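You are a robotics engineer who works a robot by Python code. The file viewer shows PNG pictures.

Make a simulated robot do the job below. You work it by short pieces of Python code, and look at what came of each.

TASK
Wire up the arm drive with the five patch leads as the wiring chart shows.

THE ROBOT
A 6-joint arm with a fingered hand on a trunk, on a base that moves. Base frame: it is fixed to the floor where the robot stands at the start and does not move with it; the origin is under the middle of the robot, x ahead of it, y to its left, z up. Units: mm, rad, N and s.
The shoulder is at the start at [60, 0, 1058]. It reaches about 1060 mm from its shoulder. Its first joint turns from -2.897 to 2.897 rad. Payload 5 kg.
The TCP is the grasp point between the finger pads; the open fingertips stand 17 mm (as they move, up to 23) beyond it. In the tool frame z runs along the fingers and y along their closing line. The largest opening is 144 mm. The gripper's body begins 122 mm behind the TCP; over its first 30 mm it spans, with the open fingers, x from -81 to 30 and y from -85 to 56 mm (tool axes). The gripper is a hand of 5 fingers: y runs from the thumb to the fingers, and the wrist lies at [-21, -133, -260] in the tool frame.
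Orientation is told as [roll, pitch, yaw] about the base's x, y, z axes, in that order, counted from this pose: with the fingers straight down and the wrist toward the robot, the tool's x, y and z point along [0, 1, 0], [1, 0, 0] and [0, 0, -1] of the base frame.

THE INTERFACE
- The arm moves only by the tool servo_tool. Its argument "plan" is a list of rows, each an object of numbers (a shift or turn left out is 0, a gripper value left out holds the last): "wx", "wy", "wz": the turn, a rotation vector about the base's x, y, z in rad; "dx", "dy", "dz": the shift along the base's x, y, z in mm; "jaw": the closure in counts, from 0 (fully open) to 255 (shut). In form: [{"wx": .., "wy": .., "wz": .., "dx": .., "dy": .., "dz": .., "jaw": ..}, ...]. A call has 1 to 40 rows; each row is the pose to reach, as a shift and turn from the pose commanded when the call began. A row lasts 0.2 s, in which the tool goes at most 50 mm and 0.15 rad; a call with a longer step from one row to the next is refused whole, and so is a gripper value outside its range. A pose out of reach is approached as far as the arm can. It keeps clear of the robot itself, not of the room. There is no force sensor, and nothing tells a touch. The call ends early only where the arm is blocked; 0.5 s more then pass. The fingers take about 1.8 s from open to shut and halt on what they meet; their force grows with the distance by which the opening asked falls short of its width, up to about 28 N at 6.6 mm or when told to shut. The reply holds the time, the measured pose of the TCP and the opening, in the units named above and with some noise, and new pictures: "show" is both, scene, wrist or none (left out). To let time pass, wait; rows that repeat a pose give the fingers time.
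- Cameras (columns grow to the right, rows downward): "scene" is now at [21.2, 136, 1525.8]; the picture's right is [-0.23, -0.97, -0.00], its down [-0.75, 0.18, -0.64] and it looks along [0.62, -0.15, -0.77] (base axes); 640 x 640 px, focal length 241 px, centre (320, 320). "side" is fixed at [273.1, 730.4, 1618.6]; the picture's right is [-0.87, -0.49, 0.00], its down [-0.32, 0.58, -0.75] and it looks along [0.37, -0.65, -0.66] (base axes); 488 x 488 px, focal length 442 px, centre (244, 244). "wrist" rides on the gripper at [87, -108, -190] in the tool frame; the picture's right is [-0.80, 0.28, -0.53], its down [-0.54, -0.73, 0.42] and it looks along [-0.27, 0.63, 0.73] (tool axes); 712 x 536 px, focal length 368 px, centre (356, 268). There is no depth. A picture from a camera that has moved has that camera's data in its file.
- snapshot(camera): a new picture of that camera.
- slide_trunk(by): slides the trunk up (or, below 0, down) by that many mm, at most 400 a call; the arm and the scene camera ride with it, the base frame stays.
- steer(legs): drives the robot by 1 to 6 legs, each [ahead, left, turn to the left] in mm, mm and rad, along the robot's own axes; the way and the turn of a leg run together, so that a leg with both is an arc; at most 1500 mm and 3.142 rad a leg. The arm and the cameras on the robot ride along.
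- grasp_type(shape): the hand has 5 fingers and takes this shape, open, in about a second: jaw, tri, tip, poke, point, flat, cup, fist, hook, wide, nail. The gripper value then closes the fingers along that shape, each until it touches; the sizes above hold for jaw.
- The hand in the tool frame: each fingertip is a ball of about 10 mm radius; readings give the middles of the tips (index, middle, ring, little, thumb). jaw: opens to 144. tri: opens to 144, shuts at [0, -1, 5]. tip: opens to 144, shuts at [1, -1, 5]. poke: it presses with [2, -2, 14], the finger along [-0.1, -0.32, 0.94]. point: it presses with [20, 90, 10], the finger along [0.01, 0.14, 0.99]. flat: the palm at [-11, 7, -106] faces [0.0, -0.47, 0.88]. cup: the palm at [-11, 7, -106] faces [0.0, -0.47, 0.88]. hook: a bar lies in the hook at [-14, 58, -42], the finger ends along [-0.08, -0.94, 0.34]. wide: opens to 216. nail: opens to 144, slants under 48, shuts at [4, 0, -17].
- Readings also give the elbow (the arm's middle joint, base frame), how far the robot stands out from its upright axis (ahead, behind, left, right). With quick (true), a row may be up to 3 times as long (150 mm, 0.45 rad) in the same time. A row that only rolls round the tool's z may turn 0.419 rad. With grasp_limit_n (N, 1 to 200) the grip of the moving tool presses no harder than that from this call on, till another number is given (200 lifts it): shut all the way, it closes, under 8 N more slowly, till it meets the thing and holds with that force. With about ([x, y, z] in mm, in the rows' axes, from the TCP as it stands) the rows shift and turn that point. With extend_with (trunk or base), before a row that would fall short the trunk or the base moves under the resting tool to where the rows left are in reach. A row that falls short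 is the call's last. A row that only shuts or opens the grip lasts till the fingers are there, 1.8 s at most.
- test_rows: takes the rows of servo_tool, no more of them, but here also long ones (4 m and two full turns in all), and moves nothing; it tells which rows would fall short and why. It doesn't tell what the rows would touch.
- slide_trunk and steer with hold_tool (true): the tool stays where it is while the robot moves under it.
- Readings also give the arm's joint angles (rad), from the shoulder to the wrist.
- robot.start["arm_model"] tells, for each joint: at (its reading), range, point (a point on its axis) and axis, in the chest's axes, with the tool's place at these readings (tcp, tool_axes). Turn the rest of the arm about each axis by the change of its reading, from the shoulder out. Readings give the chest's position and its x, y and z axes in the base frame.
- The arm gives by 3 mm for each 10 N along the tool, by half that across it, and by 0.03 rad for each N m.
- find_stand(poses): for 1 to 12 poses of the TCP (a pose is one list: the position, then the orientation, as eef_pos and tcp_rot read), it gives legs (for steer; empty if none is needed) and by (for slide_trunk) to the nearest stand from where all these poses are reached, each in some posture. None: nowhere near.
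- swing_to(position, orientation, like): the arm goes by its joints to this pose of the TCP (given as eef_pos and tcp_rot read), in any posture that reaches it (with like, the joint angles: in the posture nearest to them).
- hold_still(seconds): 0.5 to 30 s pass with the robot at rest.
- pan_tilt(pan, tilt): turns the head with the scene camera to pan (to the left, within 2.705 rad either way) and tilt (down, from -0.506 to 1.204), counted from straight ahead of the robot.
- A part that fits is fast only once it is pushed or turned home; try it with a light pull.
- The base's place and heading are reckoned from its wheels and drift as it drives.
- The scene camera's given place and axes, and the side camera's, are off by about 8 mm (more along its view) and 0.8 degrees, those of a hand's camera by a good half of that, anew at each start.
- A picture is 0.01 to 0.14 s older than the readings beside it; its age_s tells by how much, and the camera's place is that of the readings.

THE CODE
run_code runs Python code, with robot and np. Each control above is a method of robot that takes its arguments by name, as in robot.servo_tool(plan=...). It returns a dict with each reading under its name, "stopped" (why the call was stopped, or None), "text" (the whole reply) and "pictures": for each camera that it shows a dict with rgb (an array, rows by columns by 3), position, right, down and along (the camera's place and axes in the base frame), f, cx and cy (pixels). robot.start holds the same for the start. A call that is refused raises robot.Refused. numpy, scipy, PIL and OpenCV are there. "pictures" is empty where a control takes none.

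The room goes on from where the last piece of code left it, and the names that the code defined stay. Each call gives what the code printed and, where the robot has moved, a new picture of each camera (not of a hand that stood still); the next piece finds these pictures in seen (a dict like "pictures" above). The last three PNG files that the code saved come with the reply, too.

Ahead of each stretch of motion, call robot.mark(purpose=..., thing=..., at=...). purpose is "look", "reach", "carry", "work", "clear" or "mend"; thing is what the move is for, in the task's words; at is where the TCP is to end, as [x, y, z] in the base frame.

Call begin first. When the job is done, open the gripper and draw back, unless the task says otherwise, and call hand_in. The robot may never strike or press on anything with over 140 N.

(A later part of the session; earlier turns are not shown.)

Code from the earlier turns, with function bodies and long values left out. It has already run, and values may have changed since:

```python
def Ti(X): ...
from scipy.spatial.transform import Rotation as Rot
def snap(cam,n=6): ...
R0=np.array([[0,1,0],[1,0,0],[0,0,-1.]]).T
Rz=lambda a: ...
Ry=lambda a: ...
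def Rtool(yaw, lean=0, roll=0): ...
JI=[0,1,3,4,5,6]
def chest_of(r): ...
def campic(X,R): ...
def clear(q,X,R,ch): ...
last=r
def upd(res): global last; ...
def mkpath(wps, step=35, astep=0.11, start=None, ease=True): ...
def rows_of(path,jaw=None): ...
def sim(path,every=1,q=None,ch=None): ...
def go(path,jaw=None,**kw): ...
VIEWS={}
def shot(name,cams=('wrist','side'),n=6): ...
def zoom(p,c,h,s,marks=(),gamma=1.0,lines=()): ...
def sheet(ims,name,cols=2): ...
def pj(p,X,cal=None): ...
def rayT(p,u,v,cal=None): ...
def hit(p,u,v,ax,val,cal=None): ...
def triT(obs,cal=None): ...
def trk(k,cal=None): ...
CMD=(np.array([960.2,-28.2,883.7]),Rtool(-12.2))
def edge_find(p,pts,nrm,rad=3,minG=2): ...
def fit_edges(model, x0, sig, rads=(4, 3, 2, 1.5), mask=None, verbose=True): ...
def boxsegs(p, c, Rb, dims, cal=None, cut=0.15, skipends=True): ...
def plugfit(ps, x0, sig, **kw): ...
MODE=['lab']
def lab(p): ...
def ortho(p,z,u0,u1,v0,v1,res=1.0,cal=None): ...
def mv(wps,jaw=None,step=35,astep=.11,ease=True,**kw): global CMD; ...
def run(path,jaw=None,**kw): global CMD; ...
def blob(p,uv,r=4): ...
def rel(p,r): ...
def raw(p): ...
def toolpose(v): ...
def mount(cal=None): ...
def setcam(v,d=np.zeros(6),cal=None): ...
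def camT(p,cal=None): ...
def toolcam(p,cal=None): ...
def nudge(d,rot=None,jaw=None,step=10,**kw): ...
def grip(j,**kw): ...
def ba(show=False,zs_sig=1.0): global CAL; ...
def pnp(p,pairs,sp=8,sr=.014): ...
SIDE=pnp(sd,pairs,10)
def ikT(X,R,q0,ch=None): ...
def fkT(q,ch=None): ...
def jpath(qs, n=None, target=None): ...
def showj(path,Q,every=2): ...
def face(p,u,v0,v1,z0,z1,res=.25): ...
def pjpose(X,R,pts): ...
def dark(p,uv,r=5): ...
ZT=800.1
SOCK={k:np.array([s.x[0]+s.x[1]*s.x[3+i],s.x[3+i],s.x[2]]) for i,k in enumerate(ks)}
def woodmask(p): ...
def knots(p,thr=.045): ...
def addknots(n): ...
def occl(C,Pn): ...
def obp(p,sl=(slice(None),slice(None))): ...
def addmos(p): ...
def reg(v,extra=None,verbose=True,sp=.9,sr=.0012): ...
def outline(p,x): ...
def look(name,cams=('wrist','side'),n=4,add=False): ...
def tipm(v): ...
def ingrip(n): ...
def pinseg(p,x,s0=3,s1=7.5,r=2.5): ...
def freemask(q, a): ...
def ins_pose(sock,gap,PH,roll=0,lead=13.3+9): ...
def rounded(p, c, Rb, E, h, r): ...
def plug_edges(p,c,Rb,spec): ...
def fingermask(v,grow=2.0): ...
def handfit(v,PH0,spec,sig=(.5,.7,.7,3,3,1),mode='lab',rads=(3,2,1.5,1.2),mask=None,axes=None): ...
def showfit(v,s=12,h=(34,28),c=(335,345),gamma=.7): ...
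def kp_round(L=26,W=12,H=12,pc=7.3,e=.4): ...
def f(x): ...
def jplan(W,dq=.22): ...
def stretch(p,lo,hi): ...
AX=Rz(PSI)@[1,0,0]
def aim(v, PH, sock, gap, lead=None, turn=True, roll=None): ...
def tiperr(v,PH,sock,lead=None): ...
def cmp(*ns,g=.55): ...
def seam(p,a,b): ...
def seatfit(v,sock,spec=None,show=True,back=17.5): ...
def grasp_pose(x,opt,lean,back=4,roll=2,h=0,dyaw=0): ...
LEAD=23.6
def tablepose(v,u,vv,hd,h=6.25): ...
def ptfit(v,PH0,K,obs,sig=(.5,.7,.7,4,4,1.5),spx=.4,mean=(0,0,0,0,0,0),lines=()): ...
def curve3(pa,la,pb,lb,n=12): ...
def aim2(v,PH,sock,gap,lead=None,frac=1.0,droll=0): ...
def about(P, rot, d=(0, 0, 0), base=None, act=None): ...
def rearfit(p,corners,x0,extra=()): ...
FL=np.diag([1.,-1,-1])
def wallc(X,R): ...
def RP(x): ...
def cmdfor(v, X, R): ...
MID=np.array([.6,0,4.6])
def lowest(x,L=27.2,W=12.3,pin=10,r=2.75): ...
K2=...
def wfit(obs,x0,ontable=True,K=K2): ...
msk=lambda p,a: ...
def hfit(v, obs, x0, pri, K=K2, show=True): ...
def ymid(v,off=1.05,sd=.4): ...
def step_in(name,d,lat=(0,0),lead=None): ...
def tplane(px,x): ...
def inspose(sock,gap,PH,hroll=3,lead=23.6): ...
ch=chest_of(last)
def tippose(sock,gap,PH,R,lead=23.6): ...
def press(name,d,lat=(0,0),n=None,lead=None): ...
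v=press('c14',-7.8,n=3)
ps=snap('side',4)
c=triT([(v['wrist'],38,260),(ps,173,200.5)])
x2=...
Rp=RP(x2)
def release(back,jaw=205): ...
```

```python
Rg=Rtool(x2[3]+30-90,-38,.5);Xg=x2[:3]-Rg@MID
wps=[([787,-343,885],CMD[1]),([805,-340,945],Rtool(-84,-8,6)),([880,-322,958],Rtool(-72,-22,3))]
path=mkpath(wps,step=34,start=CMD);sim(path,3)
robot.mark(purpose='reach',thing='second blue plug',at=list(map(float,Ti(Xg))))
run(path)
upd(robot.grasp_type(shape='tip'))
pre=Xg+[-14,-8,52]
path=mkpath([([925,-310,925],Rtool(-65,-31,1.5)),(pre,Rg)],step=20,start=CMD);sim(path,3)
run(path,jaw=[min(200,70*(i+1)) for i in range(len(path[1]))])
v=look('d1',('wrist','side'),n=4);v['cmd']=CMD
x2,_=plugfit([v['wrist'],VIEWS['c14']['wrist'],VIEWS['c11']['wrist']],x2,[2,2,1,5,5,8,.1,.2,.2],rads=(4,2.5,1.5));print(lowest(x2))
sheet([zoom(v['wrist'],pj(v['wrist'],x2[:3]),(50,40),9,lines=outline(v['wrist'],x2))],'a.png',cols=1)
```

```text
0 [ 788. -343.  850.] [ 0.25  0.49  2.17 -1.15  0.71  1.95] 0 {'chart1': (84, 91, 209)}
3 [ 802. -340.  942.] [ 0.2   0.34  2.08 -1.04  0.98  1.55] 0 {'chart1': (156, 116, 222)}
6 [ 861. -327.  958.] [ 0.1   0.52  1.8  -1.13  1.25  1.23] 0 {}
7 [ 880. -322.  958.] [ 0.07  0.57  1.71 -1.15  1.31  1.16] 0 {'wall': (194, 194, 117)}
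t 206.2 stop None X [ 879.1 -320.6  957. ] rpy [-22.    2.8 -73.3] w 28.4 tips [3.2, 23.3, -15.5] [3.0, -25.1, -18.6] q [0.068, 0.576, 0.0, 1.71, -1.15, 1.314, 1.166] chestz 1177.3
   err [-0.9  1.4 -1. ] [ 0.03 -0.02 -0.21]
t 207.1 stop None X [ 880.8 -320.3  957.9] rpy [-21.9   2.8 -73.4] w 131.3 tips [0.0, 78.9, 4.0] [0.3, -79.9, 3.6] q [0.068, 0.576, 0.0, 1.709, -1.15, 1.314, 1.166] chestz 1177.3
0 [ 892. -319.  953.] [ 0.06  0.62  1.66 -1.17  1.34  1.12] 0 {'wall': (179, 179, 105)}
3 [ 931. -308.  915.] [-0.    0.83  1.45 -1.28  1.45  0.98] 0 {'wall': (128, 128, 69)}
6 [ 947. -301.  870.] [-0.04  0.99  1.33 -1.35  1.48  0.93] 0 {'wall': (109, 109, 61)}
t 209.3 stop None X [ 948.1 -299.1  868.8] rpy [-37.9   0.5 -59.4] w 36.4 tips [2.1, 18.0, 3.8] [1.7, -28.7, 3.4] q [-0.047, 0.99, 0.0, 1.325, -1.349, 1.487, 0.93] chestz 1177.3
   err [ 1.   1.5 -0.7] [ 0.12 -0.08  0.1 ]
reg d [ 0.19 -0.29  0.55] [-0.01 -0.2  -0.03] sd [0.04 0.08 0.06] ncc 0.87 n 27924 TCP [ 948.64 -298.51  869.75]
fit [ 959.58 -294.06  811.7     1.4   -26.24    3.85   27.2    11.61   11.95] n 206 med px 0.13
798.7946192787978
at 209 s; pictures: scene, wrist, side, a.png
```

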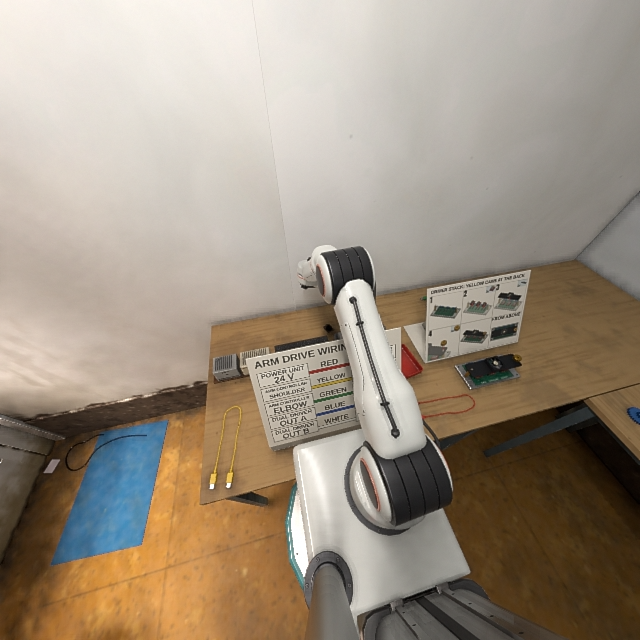

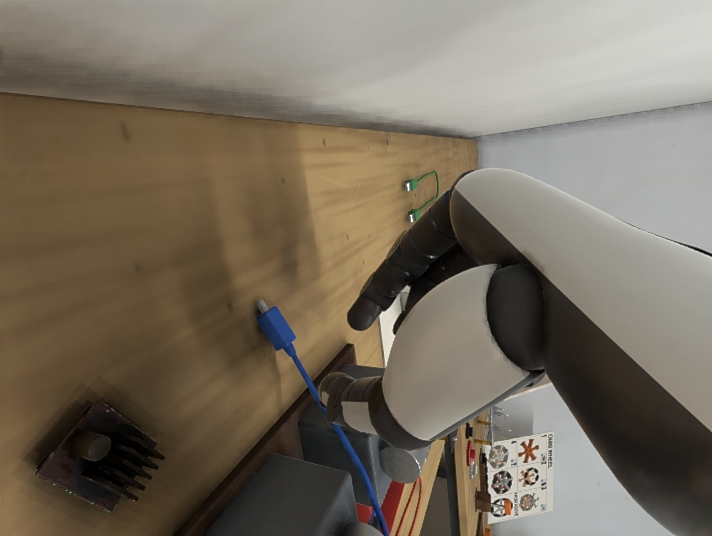

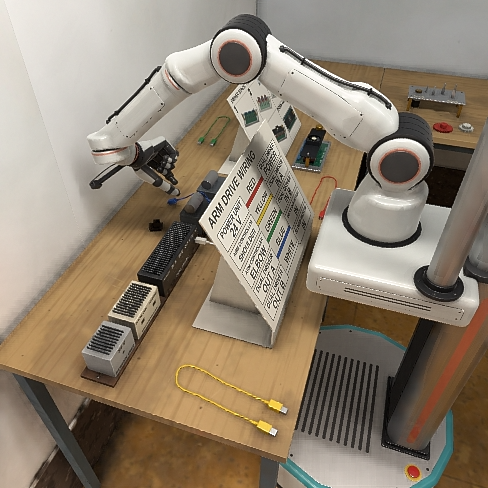

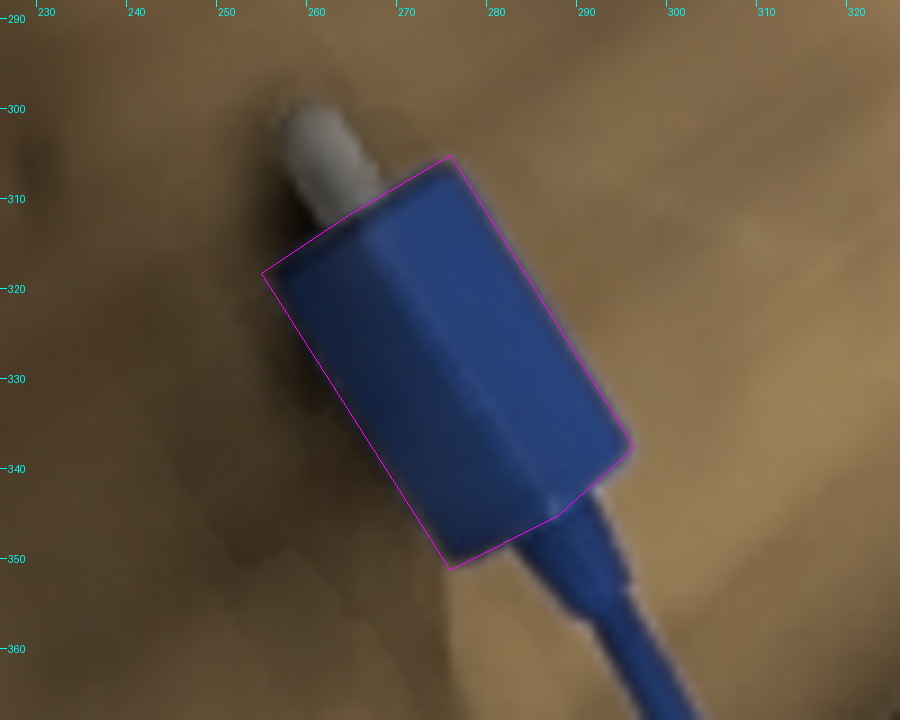

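```python
x2[2]=812.3;Rp=RP(x2)
Rg=Rtool(x2[3]+27-90,-35.5,-.5);P=x2[:3]-Rp[:,0]*2.8;Xg=P-Rg@[.7,-1,5]
print(Xg,'thumb',(Xg+Rg@[.5,-24,4.2])[2]-ZT,'index',(Xg+Rg@[1,24,5.9])[2]-ZT,np.round(wallc(Xg,Rg)))
tg=cmdfor(v,Xg+[0,0,1.5],Rg)
mv([(tg[0]+[-3,-1.5,22],tg[1]),tg],step=18,jaw=202)
v=look('d2',('wrist',),n=4);v['cmd']=CMD;print(v['tp'][0]-Xg)
X,R=v['tp'];t=np.array(last['fingertips'])[[0,4]];print((X+t@R.T-x2[:3])@Rp,(X+t@R.T)[:,2]-ZT)
sheet([zoom(v['wrist'],(345,347),(50,44),9,gamma=.7,lines=outline(v['wrist'],x2),marks=tipm(v))],'a.png',cols=1)
```

```text
[ 959.58 -293.85  818.02] thumb 14.042092395955365 index 12.70880881782989 [102.  48.  50. 921.]
t 210.6 stop None X [ 960.3 -294.7  819. ] rpy [-35.8  -0.3 -61.5] w 29.8 tips [0.9, 24.1, 5.9] [-0.2, -25.2, 4.6] q [-0.047, 1.103, 0.0, 1.244, -1.335, 1.456, 1.021] chestz 1177.3
   err [ 2.2  1.2 -0.3] [ 0.09  0.14 -0.09]
reg d [-1.05 -0.3   0.03] [-0.06  0.02  0.08] sd [0.03 0.11 0.06] ncc 0.82 n 20545 TCP [ 958.34 -294.39  818.59]
[-1.24 -0.54  0.56]
[[  6.09 -22.67   5.78]
 [-14.83  20.45  -5.88]] [13.32 14.73]
at 211 s; pictures: scene, wrist, side, a.png
```

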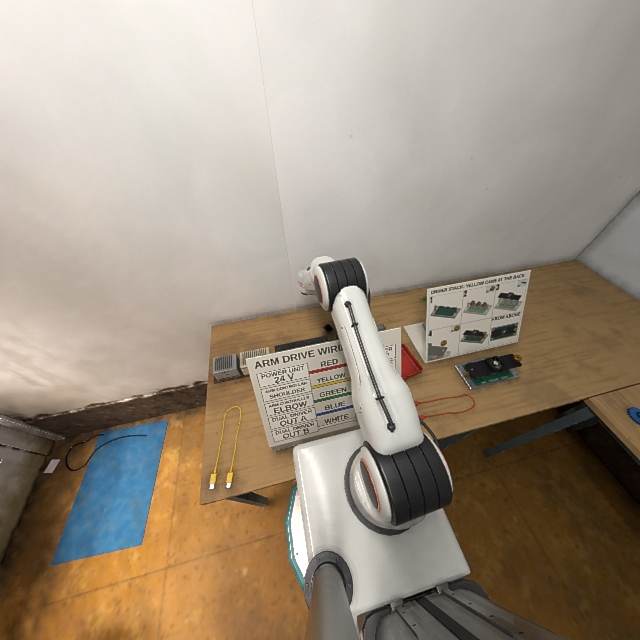

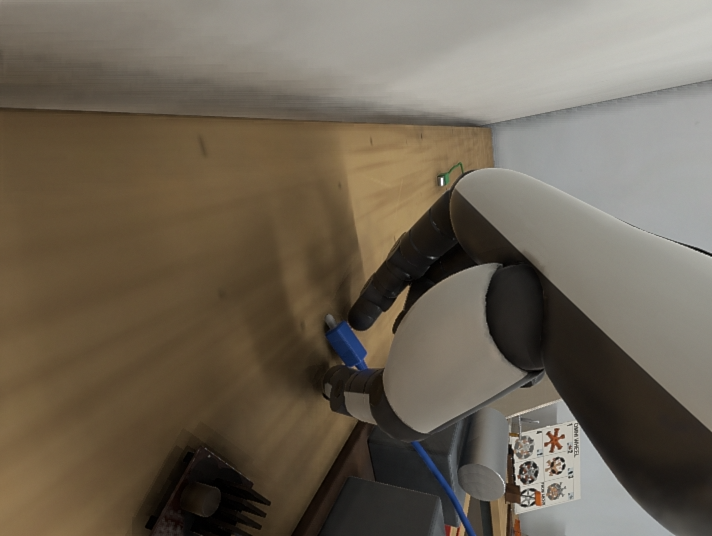

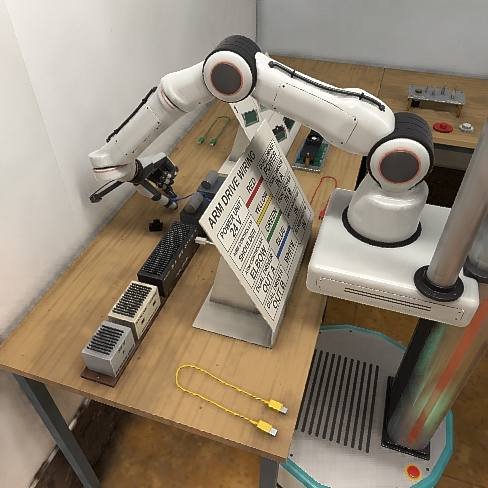

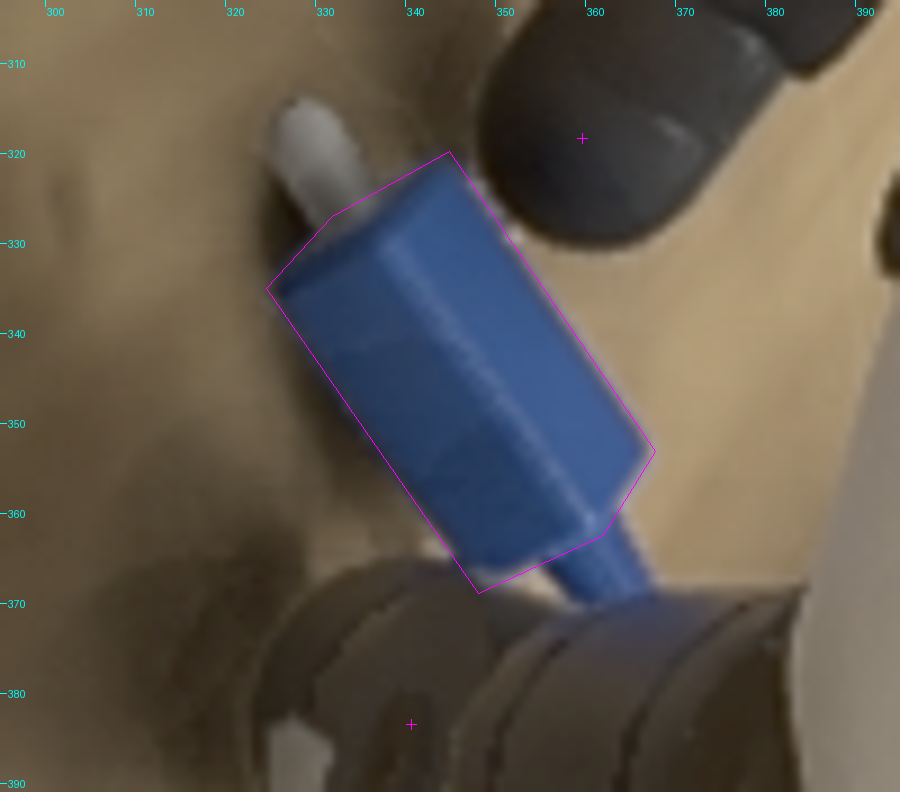

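```python
run((CMD,[(CMD[0]+[2.5,.6,-.3],CMD[1])]))
grip(255,grasp_limit_n=5)
v=look('d3',('wrist',),n=3)
grip(255,grasp_limit_n=200)
v=look('d4',('wrist',),n=4);v['cmd']=CMD
sheet([zoom(VIEWS[n]['wrist'],(345,342),(35,28),12,gamma=.6) for n in('d3','d4')],'a.png')
```

```text
t 211.1 stop None X [ 962.7 -293.7  818.7] rpy [-35.8  -0.3 -61.5] w 29.8 tips [0.9, 24.1, 5.9] [-0.2, -25.2, 4.6] q [-0.047, 1.112, 0.0, 1.229, -1.333, 1.459, 1.014] chestz 1178.5
   err [ 2.1  1.6 -0.3] [ 0.11  0.09 -0.09]
t 212.6 stop None X [ 962.3 -293.7  818.5] rpy [-35.8  -0.3 -61.5] w 9.8 tips [0.7, 14.3, 5.7] [0.3, -17.0, 4.8] q [-0.047, 1.11, 0.0, 1.23, -1.333, 1.459, 1.016] chestz 1178.5
   err [ 1.7  1.6 -0.5] [ 0.11  0.09 -0.09]
reg d [-0.48 -0.17 -0.55] [-0.06 -0.04  0.12] sd [0.03 0.11 0.06] ncc 0.82 n 20623 TCP [ 961.16 -293.96  817.85]
t 213.3 stop None X [ 962.2 -293.8  818.9] rpy [-35.8  -0.4 -61.6] w 10.8 tips [3.0, 12.8, 5.2] [-0.5, -15.3, 3.6] q [-0.047, 1.11, 0.0, 1.23, -1.335, 1.459, 1.016] chestz 1178.5
   err [ 1.6  1.5 -0.1] [ 0.01  0.04 -0.2 ]
reg d [-0.56 -0.01 -0.57] [-0.01 -0.03  0.13] sd [0.03 0.11 0.06] ncc 0.85 n 21050 TCP [ 961.06 -293.98  818.18]
at 213 s; pictures: scene, wrist, side, a.png
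```

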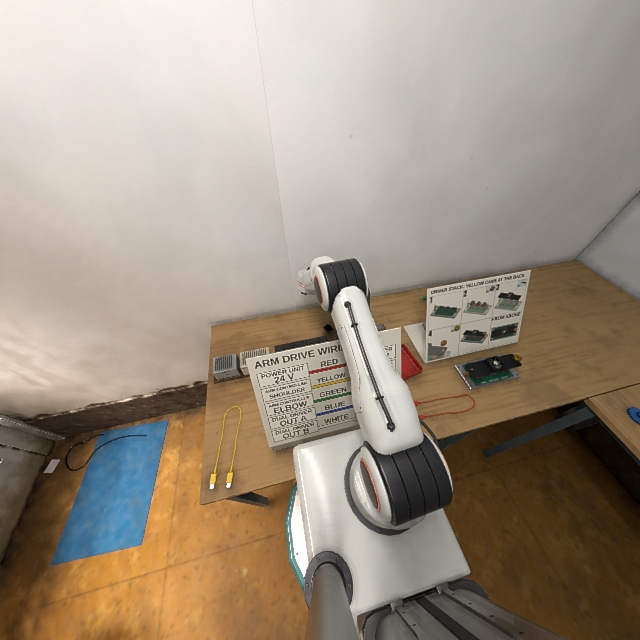

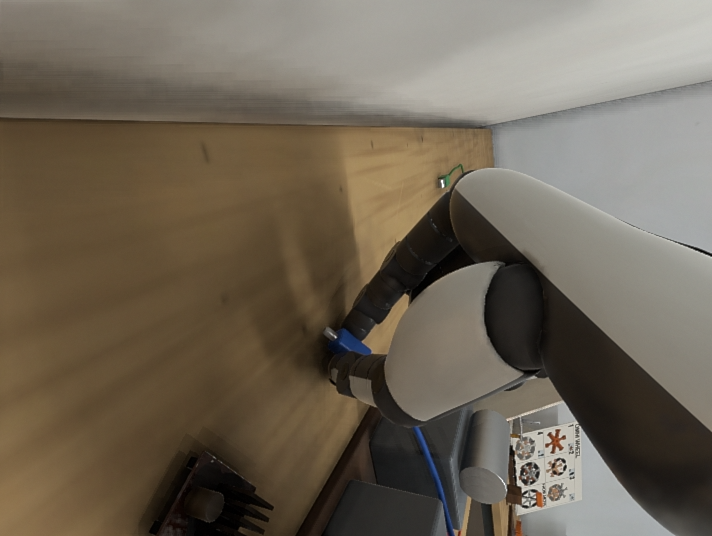

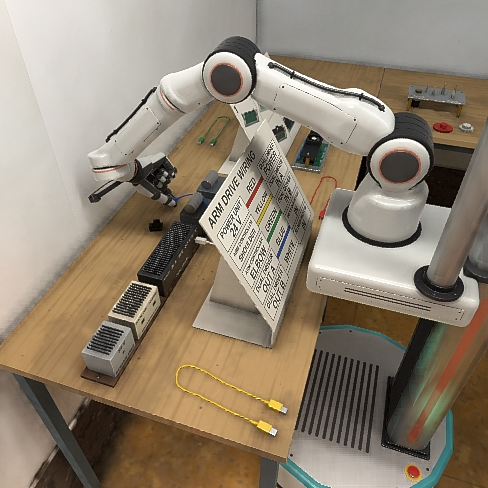

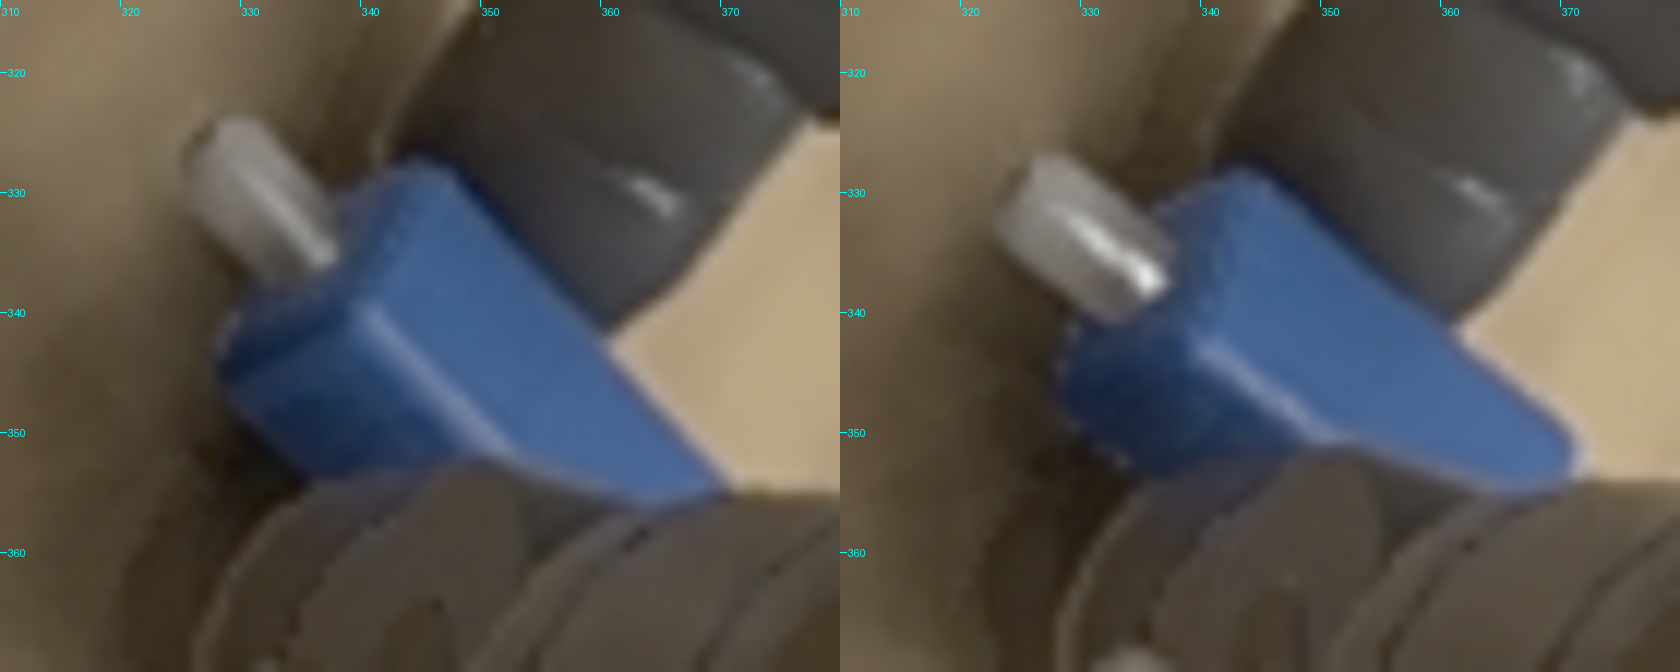

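```python
v=VIEWS['d4'];ym=ymid(v,sd=.6);X4,R4=v['tp']
obs={'tip':(326.6,331.2),'TFF':(343.5,328.2),'TFN':(339.8,341.8,.6),'BFN':(328.3,346.5,.7),'TRF':(371,351)}
PH=hfit(v,obs,[2,0,5,-7,6,0],lambda x,c,Rb:[ym(x,c,Rb),((X4+R4@(c+Rb[:,0]*21.3))[2]-803)/1.2,(x[4]-7)/4])
print((X4+R4@(PH[0]+PH[1][:,0]*21.3)).round(1))
S_=SOCK['outA'];Xi,Ri=inspose(S_,15,PH,3);print(Xi,Rot.from_matrix(Ri@R0.T).as_euler('xyz',degrees=True))
wps=[([950,-290,865],Rtool(-64,-32,0)),([905,-255,950],Rtool(-74,-18,2)),([815,-160,965],Rtool(-84,-8,3)),(Xi+[2,-8,55],Ri),(Xi+[-1,-1.7,.6],Ri)]
path=mkpath(wps,step=30,start=CMD);print(len(path[1]));sim(path,2)
```

```text
x [ 0.02 -0.22  7.25 -3.84  8.79 10.84] sd [0.4 0.5 0.9 0.8 1.2 2.4] res [ 0.5 -0.9  0.5 -0.  -0.5 -0.1 -0.9  2.1  0.1 -0.3  0.1 -0.3  0.4] 
 axis-mid [-0.02  1.12  2.66] tip [21.02  1.19  4.  ]
[ 974.6 -288.1  802.7]
[773.17 -84.41 849.14] [ -8.59   3.28 -85.65]
17
0 [ 957. -294.  836.] [-0.04  1.05  1.28 -1.32  1.45  1.03] 0 {'wall': (103, 103, 48)}
2 [ 947. -288.  873.] [-0.04  0.93  1.39 -1.27  1.42  1.07] 0 {'wall': (118, 118, 56)}
4 [ 927. -274.  923.] [-0.03  0.74  1.54 -1.19  1.39  1.17] 0 {'wall': (149, 149, 75)}
6 [ 895. -246.  953.] [-0.06  0.57  1.72 -1.11  1.33  1.33] 0 {'wall': (196, 196, 110)}
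8 [ 845. -196.  963.] [-0.15  0.42  1.92 -1.05  1.3   1.55] 0 {}
10 [ 805. -146.  962.] [-0.26  0.34  2.04 -1.    1.3   1.72] 0 {'chart1': (167, 119, 227)}
12 [ 780. -102.  925.] [-0.36  0.39  2.08 -0.96  1.26  1.86] 0 {'chart1': (127, 98, 203)}
14 [774. -89. 888.] [-0.39  0.48  2.08 -0.94  1.2   1.95] 0 {'chart1': (103, 96, 204)}
16 [772. -86. 850.] [-0.4   0.56  2.07 -0.94  1.12  2.03] 0 {'chart1': (86, 98, 215)}
at 213 s; pictures: none, as the robot has not moved
```

```python
Ri=Rtool(-88,-7,2);Xi,_=tippose(S_,14,PH,Ri)
wps=[([950,-290,865],Rtool(-64,-32,0)),([905,-255,950],Rtool(-74,-18,2)),([815,-160,965],Rtool(-84,-8,3)),(Xi+[1,-6,55],Ri),(Xi+[-1,-1.7,.6],Ri)]
path=mkpath(wps,step=28,start=CMD)
robot.mark(purpose='carry',thing='blue lead to DRIVER OUT A',at=list(map(float,Ti(Xi+AX*19))))
run(path)
v=look('d5',('wrist','side'),n=6);v['cmd']=CMD
sheet([zoom(VIEWS[n]['wrist'],(345,340),(32,24),13,gamma=.6,marks=VIEWS['d4']['marks']) for n in('d5','d4')],'a.png')
```

```text
t 217.9 stop None X [775.5 -84.5 850.3] rpy [ -6.9   1.9 -88.2] w 8.4 tips [0.7, 12.7, 6.2] [2.5, -15.5, 3.5] q [-0.414, 0.576, 0.0, 2.053, -0.953, 1.145, 2.096] chestz 1177.8
   err [2.6 0.4 1.2] [-0.03 -0.13  0.06]
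reg d [-0.14  0.77 -0.55] [-0.04 -0.12  0.02] sd [0.06 0.11 0.12] ncc 0.91 n 20953 TCP [775.24 -82.87 848.94]
at 218 s; pictures: scene, wrist, side, a.png
```

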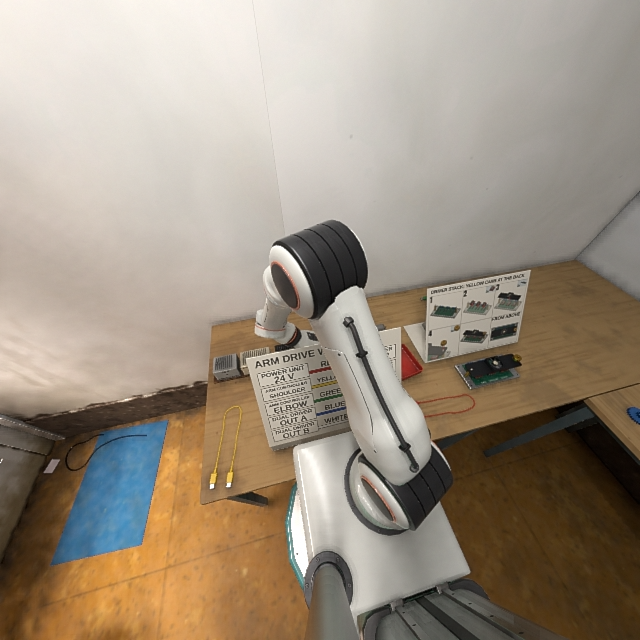

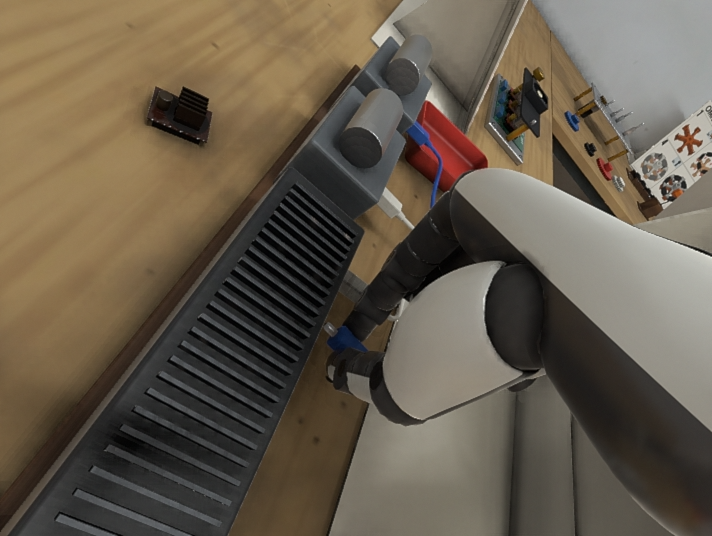

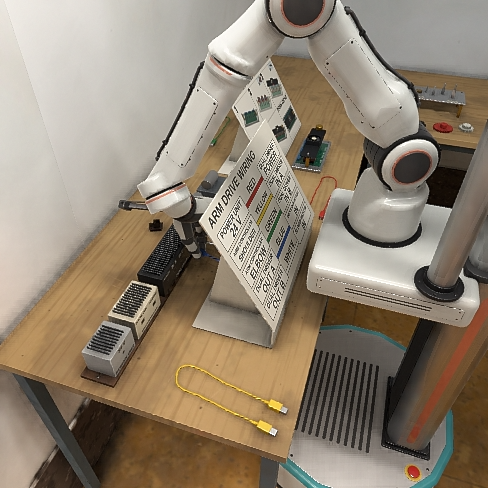

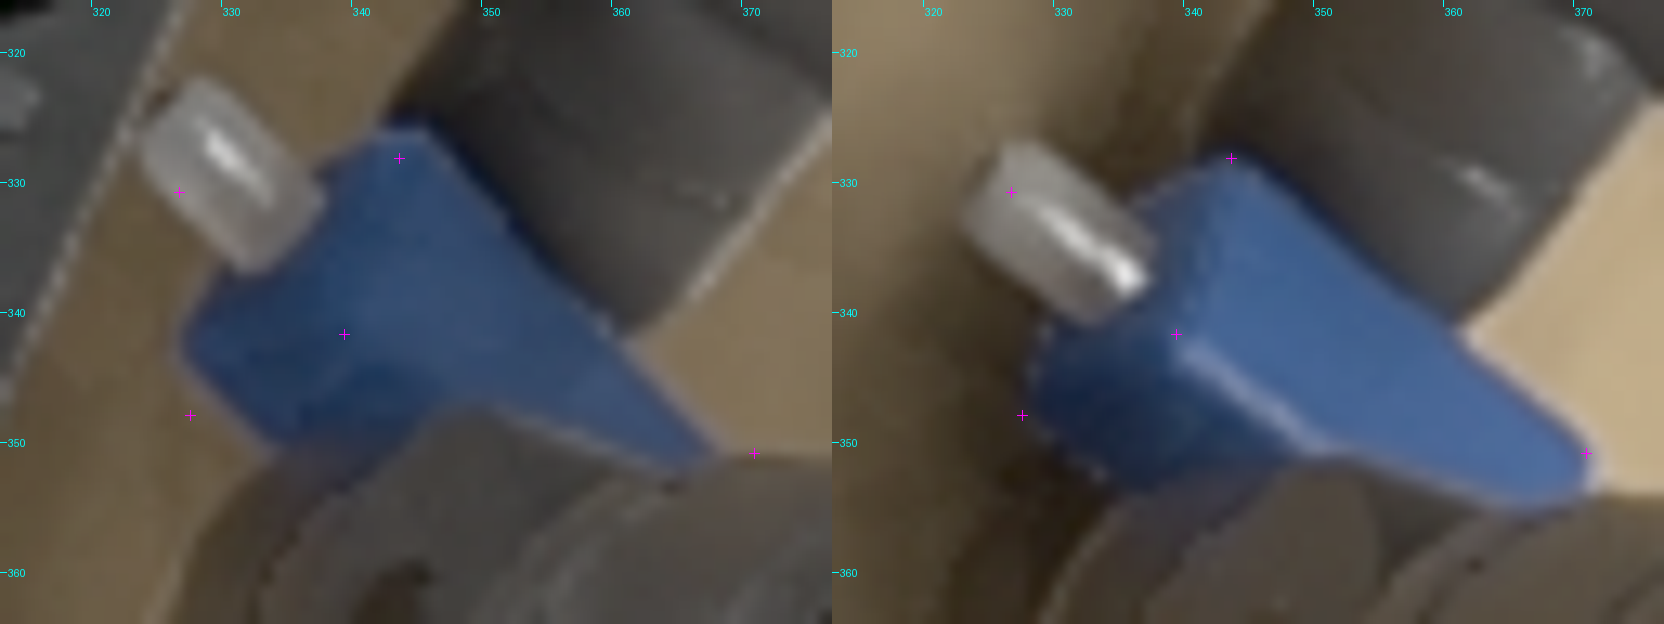

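```python
v=VIEWS['d5'];ym=ymid(v,sd=.5);pt=toolcam(v['wrist'])
def lineres(c,Rb,a,b,uvs,K=K2,s=.45,p=None):
    p=p or pt;A,B=pj(p,c+Rb@np.array(K[a])),pj(p,c+Rb@np.array(K[b]));n=np.array([B[1]-A[1],A[0]-B[0]]);n/=np.linalg.norm(n);return [(np.array(uv)-A)@n/s for uv in uvs]
obs={'tip':(327.7,326.3),'TFF':(344.4,325.7),'TFN':(339,338.5,1.2),'BFN':(327.2,341.8)}
PH=hfit(v,obs,[0,0,7,-11,8,8],lambda x,c,Rb:[ym(x,c,Rb),(x[2]-7.0)/.7,(x[4]-8.6)/1.6,(x[5]-9)/3]+lineres(c,Rb,'TFF','TRF',[(367.6,350.3)])+lineres(c,Rb,'BFN','BRN',[(333.8,350.2)]))
PH=(PH[0]+[0,-.3,0],PH[1])
print(tiperr(v,PH,S_),v['tp'][1]@PH[1][:,0])
zoom(v['wrist'],(345,340),(32,24),13,gamma=.6,marks=v['marks']).save('a.png')
```

```text
x [  1.36   0.07   6.78 -12.16   9.08   7.94] sd [0.3 0.3 0.5 1.3 1.5 2.3] res [ 0.1 -1.6  1.4 -0.2 -0.6 -0.5 -1.5  2.3  0.9 -0.3  0.3 -0.4 -0.3  0.4] 
 axis-mid [-0.01  1.52  1.89] tip [21.93  4.5   3.41]
[-11.66  -3.06   0.92] [ 0.98 -0.18  0.04]
at 218 s; pictures: a.png
```

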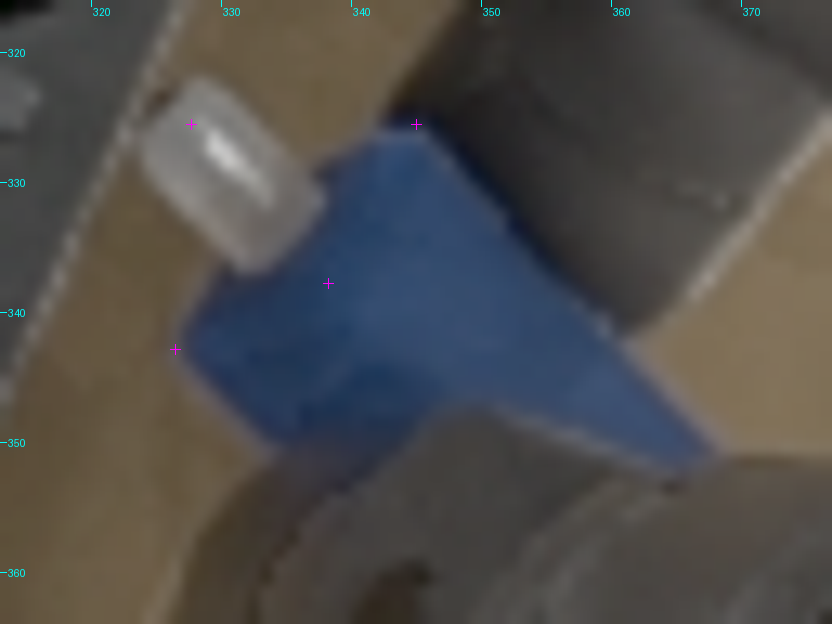

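```python
def aim3(v,PH,sock,gap,rot,lead=None):
    lead=LEAD if lead is None else lead;X,R=v['tp'];tip=PH[0]+PH[1][:,0]*lead;dR=Rot.from_rotvec(np.radians(rot)).as_matrix()
    Xn=sock-AX*gap-dR@R@tip;print('tip now',(X+R@tip-sock).round(2),'new axis',(dR@R@PH[1][:,0]).round(3),'move',(Xn-X).round(2))
    return v['cmd'][0]+Xn-X,dR@v['cmd'][1]
tg=aim3(v,PH,S_,3,[0,1,5.5])
path=mkpath([tg],step=4,astep=.04,start=CMD);sim(path,5);run(path)
v=look('d6',('wrist',),n=6);v['cmd']=CMD;print(tiperr(v,PH,S_),v['tp'][0]-CMD[0])
sheet([zoom(VIEWS[n]['wrist'],(345,340),(32,24),13,gamma=.6,marks=VIEWS['d5']['marks']) for n in('d6','d5')],'a.png')
```

```text
tip now [-11.66  -3.06   0.92] new axis [ 1.   -0.08  0.02] move [ 8.52  0.74 -0.5 ]
0 [776. -85. 849.] [-0.41  0.57  2.06 -0.96  1.14  2.08] 0 {'chart1': (84, 97, 216)}
2 [781. -84. 849.] [-0.41  0.58  2.05 -0.99  1.12  2.04] 0 {'chart1': (85, 98, 218)}
t 219.0 stop None X [783.7 -82.9 848. ] rpy [ -7.8   2.1 -82.6] w 8.7 tips [1.4, 12.4, 6.1] [2.5, -15.5, 3.5] q [-0.412, 0.581, 0.0, 2.047, -0.988, 1.121, 2.04] chestz 1177.8
   err [ 2.2  1.3 -0.6] [ 0.03 -0.21  0.15]
reg d [ 0.12  0.61 -0.5 ] [-0.01 -0.16 -0.05] sd [0.06 0.1  0.15] ncc 0.92 n 22834 TCP [783.53 -82.42 847.46]
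[-3.23 -0.38 -0.95] [ 2.04  1.74 -1.13]
at 219 s; pictures: scene, wrist, side, a.png
```

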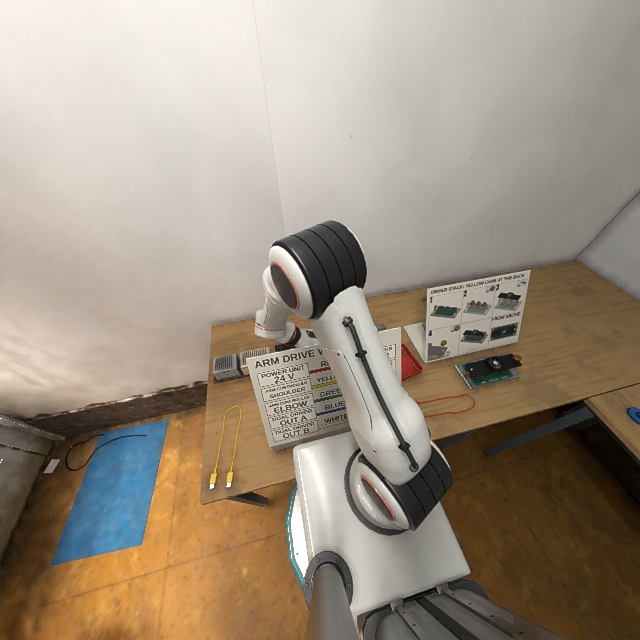

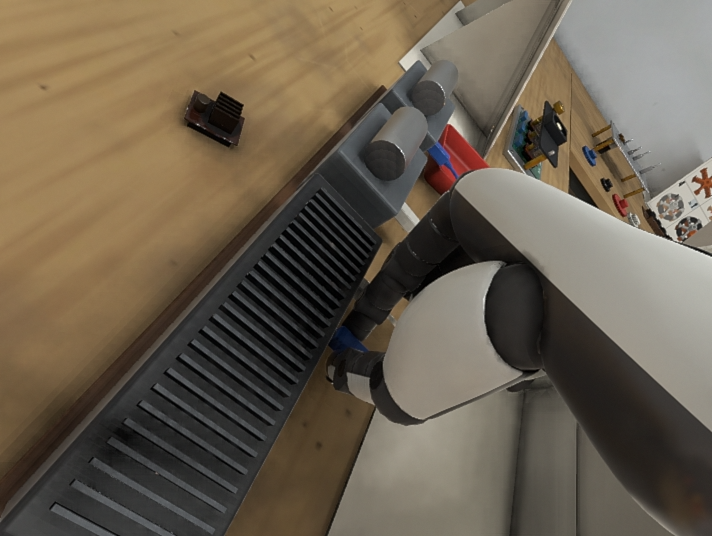

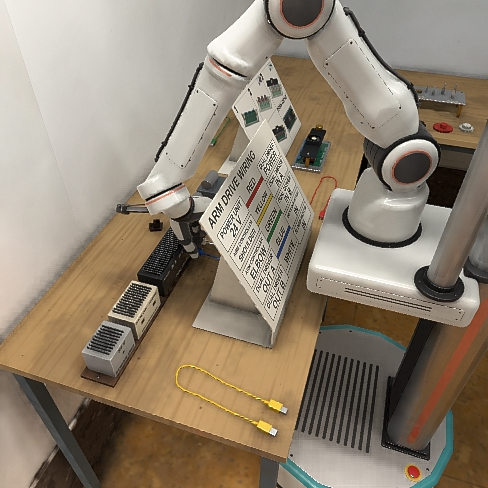

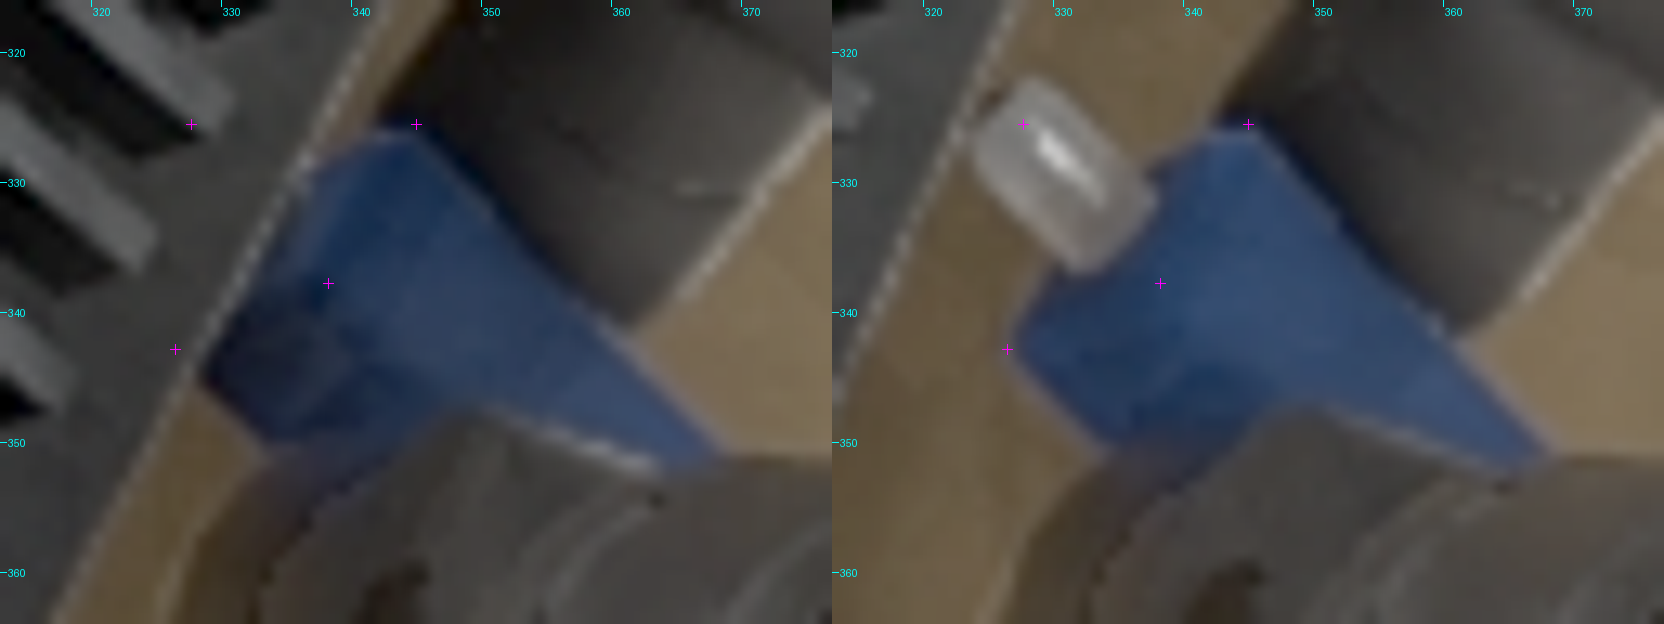

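```python
robot.mark(purpose='work',thing='blue plug into DRIVER OUT A',at=list(map(float,Ti(tg[0]+AX*9))))
c0=CMD[0]
run((CMD,[(c0+AX*1.5+[0,0,.9],CMD[1]),(c0+AX*3.7+[0,0,.9],CMD[1]),(c0+AX*5.9+[0,0,.9],CMD[1])]))
v=look('d7',('wrist',),n=6);v['cmd']=CMD;print(tiperr(v,PH,S_),v['tp'][0]-CMD[0])
sheet([zoom(VIEWS[n]['wrist'],(345,340),(32,24),13,gamma=.6,marks=VIEWS['d5']['marks']) for n in('d7','d6')],'a.png')
```

```text
t 219.9 stop None X [788.8 -83.  849.7] rpy [ -7.8   2.1 -82.8] w 9.5 tips [1.4, 12.4, 6.1] [2.5, -15.5, 3.5] q [-0.408, 0.586, 0.0, 2.033, -0.988, 1.131, 2.028] chestz 1177.8
   err [1.5 1.1 0.2] [ 0.08 -0.14 -0.08]
reg d [-0.22  0.37 -0.79] [-0.05 -0.07  0.14] sd [0.06 0.1  0.16] ncc 0.92 n 23767 TCP [787.76 -82.73 848.75]
[ 0.99 -0.67  0.28] [ 0.38  1.38 -0.74]
at 220 s; pictures: scene, wrist, side, a.png
```

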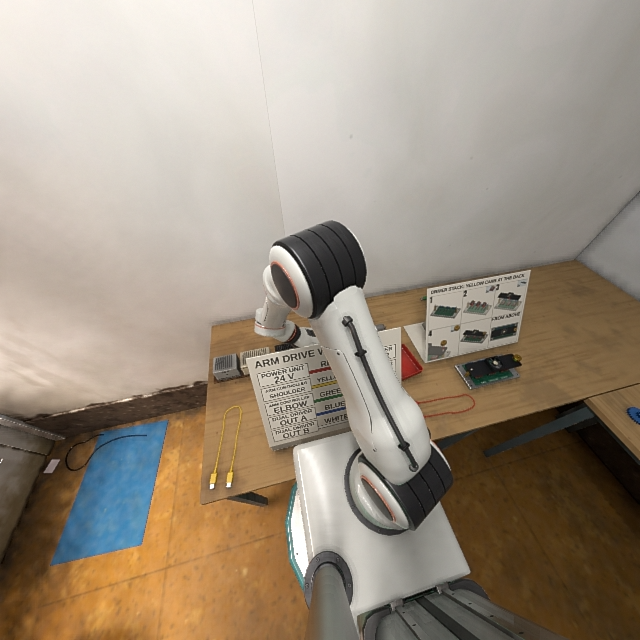

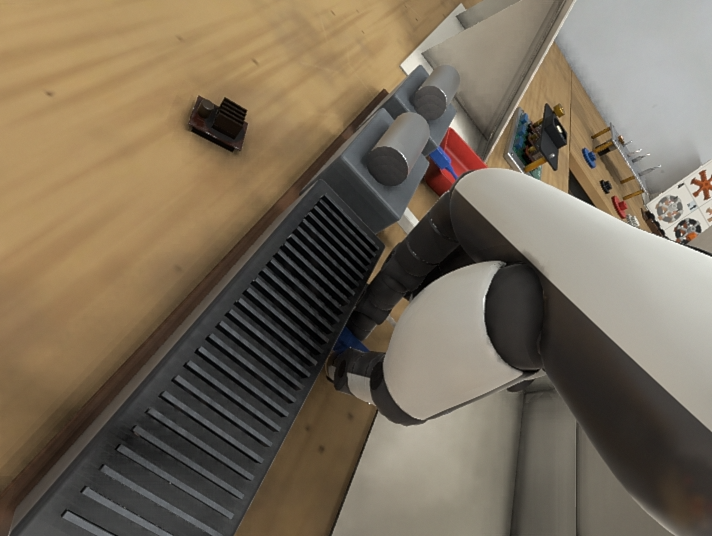

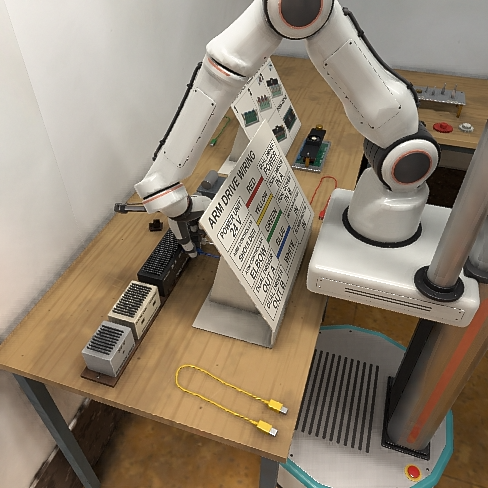

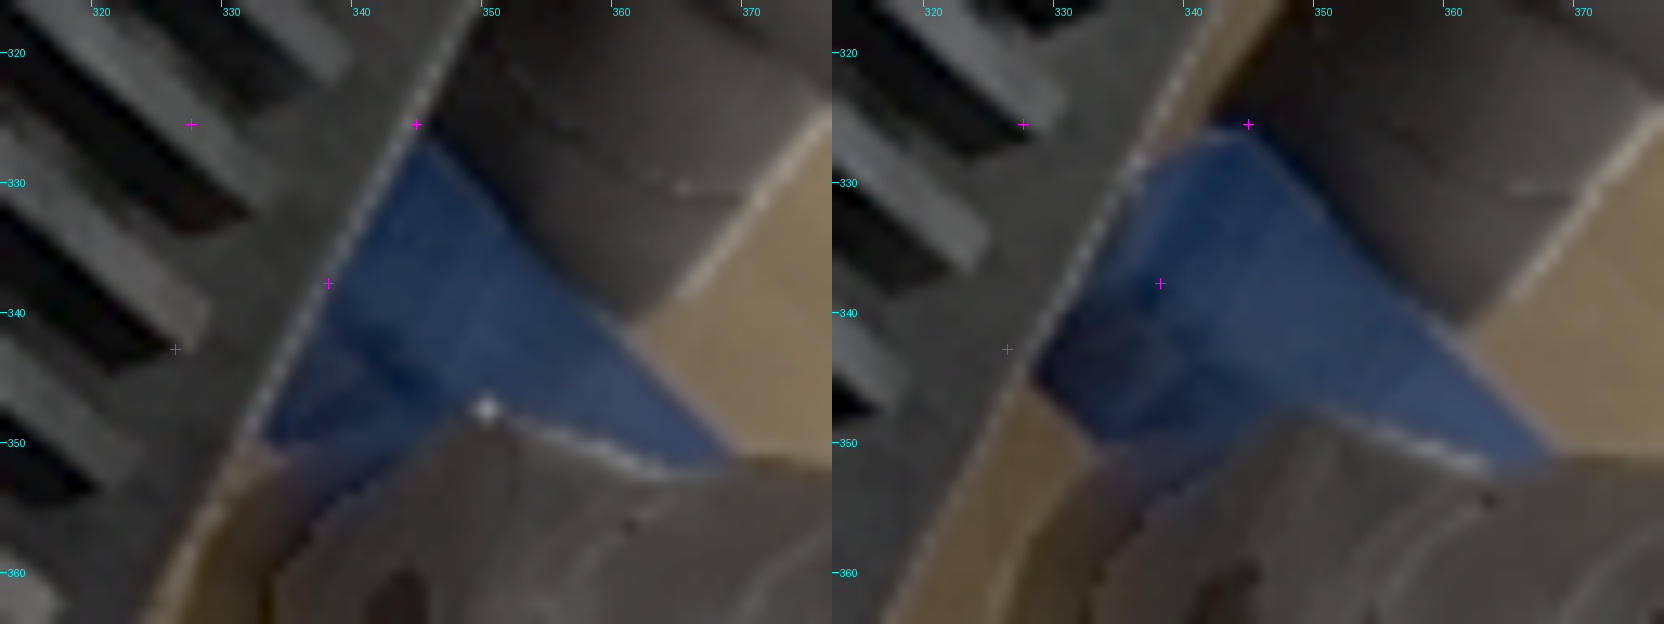

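```python
press('d8',3.0,(.3,0))
sheet([zoom(VIEWS[n]['wrist'],(345,340),(32,24),13,gamma=.6,marks=VIEWS['d5']['marks']) for n in('d8','d7')],'a.png')
```

```text
t 220.8 stop None X [790.5 -84.  849.1] rpy [ -8.    1.9 -82.8] w 9.9 tips [0.8, 13.1, 5.5] [2.1, -15.2, 2.8] q [-0.407, 0.59, 0.0, 2.025, -0.988, 1.134, 2.026] chestz 1177.8
   err [ 0.1 -0.2 -0.4] [-0.17 -0.06 -0.07]
reg d [-0.83  0.24 -0.62] [-0.02 -0.11  0.01] sd [0.06 0.1  0.17] ncc 0.92 n 24000 TCP [789.82 -82.93 848.48]
>> d8 tip [ 3.04 -0.95  0.02] give [-0.57  0.85 -1.01] [-0.12 -0.19 -0.09]
at 221 s; pictures: scene, wrist, side, a.png
```

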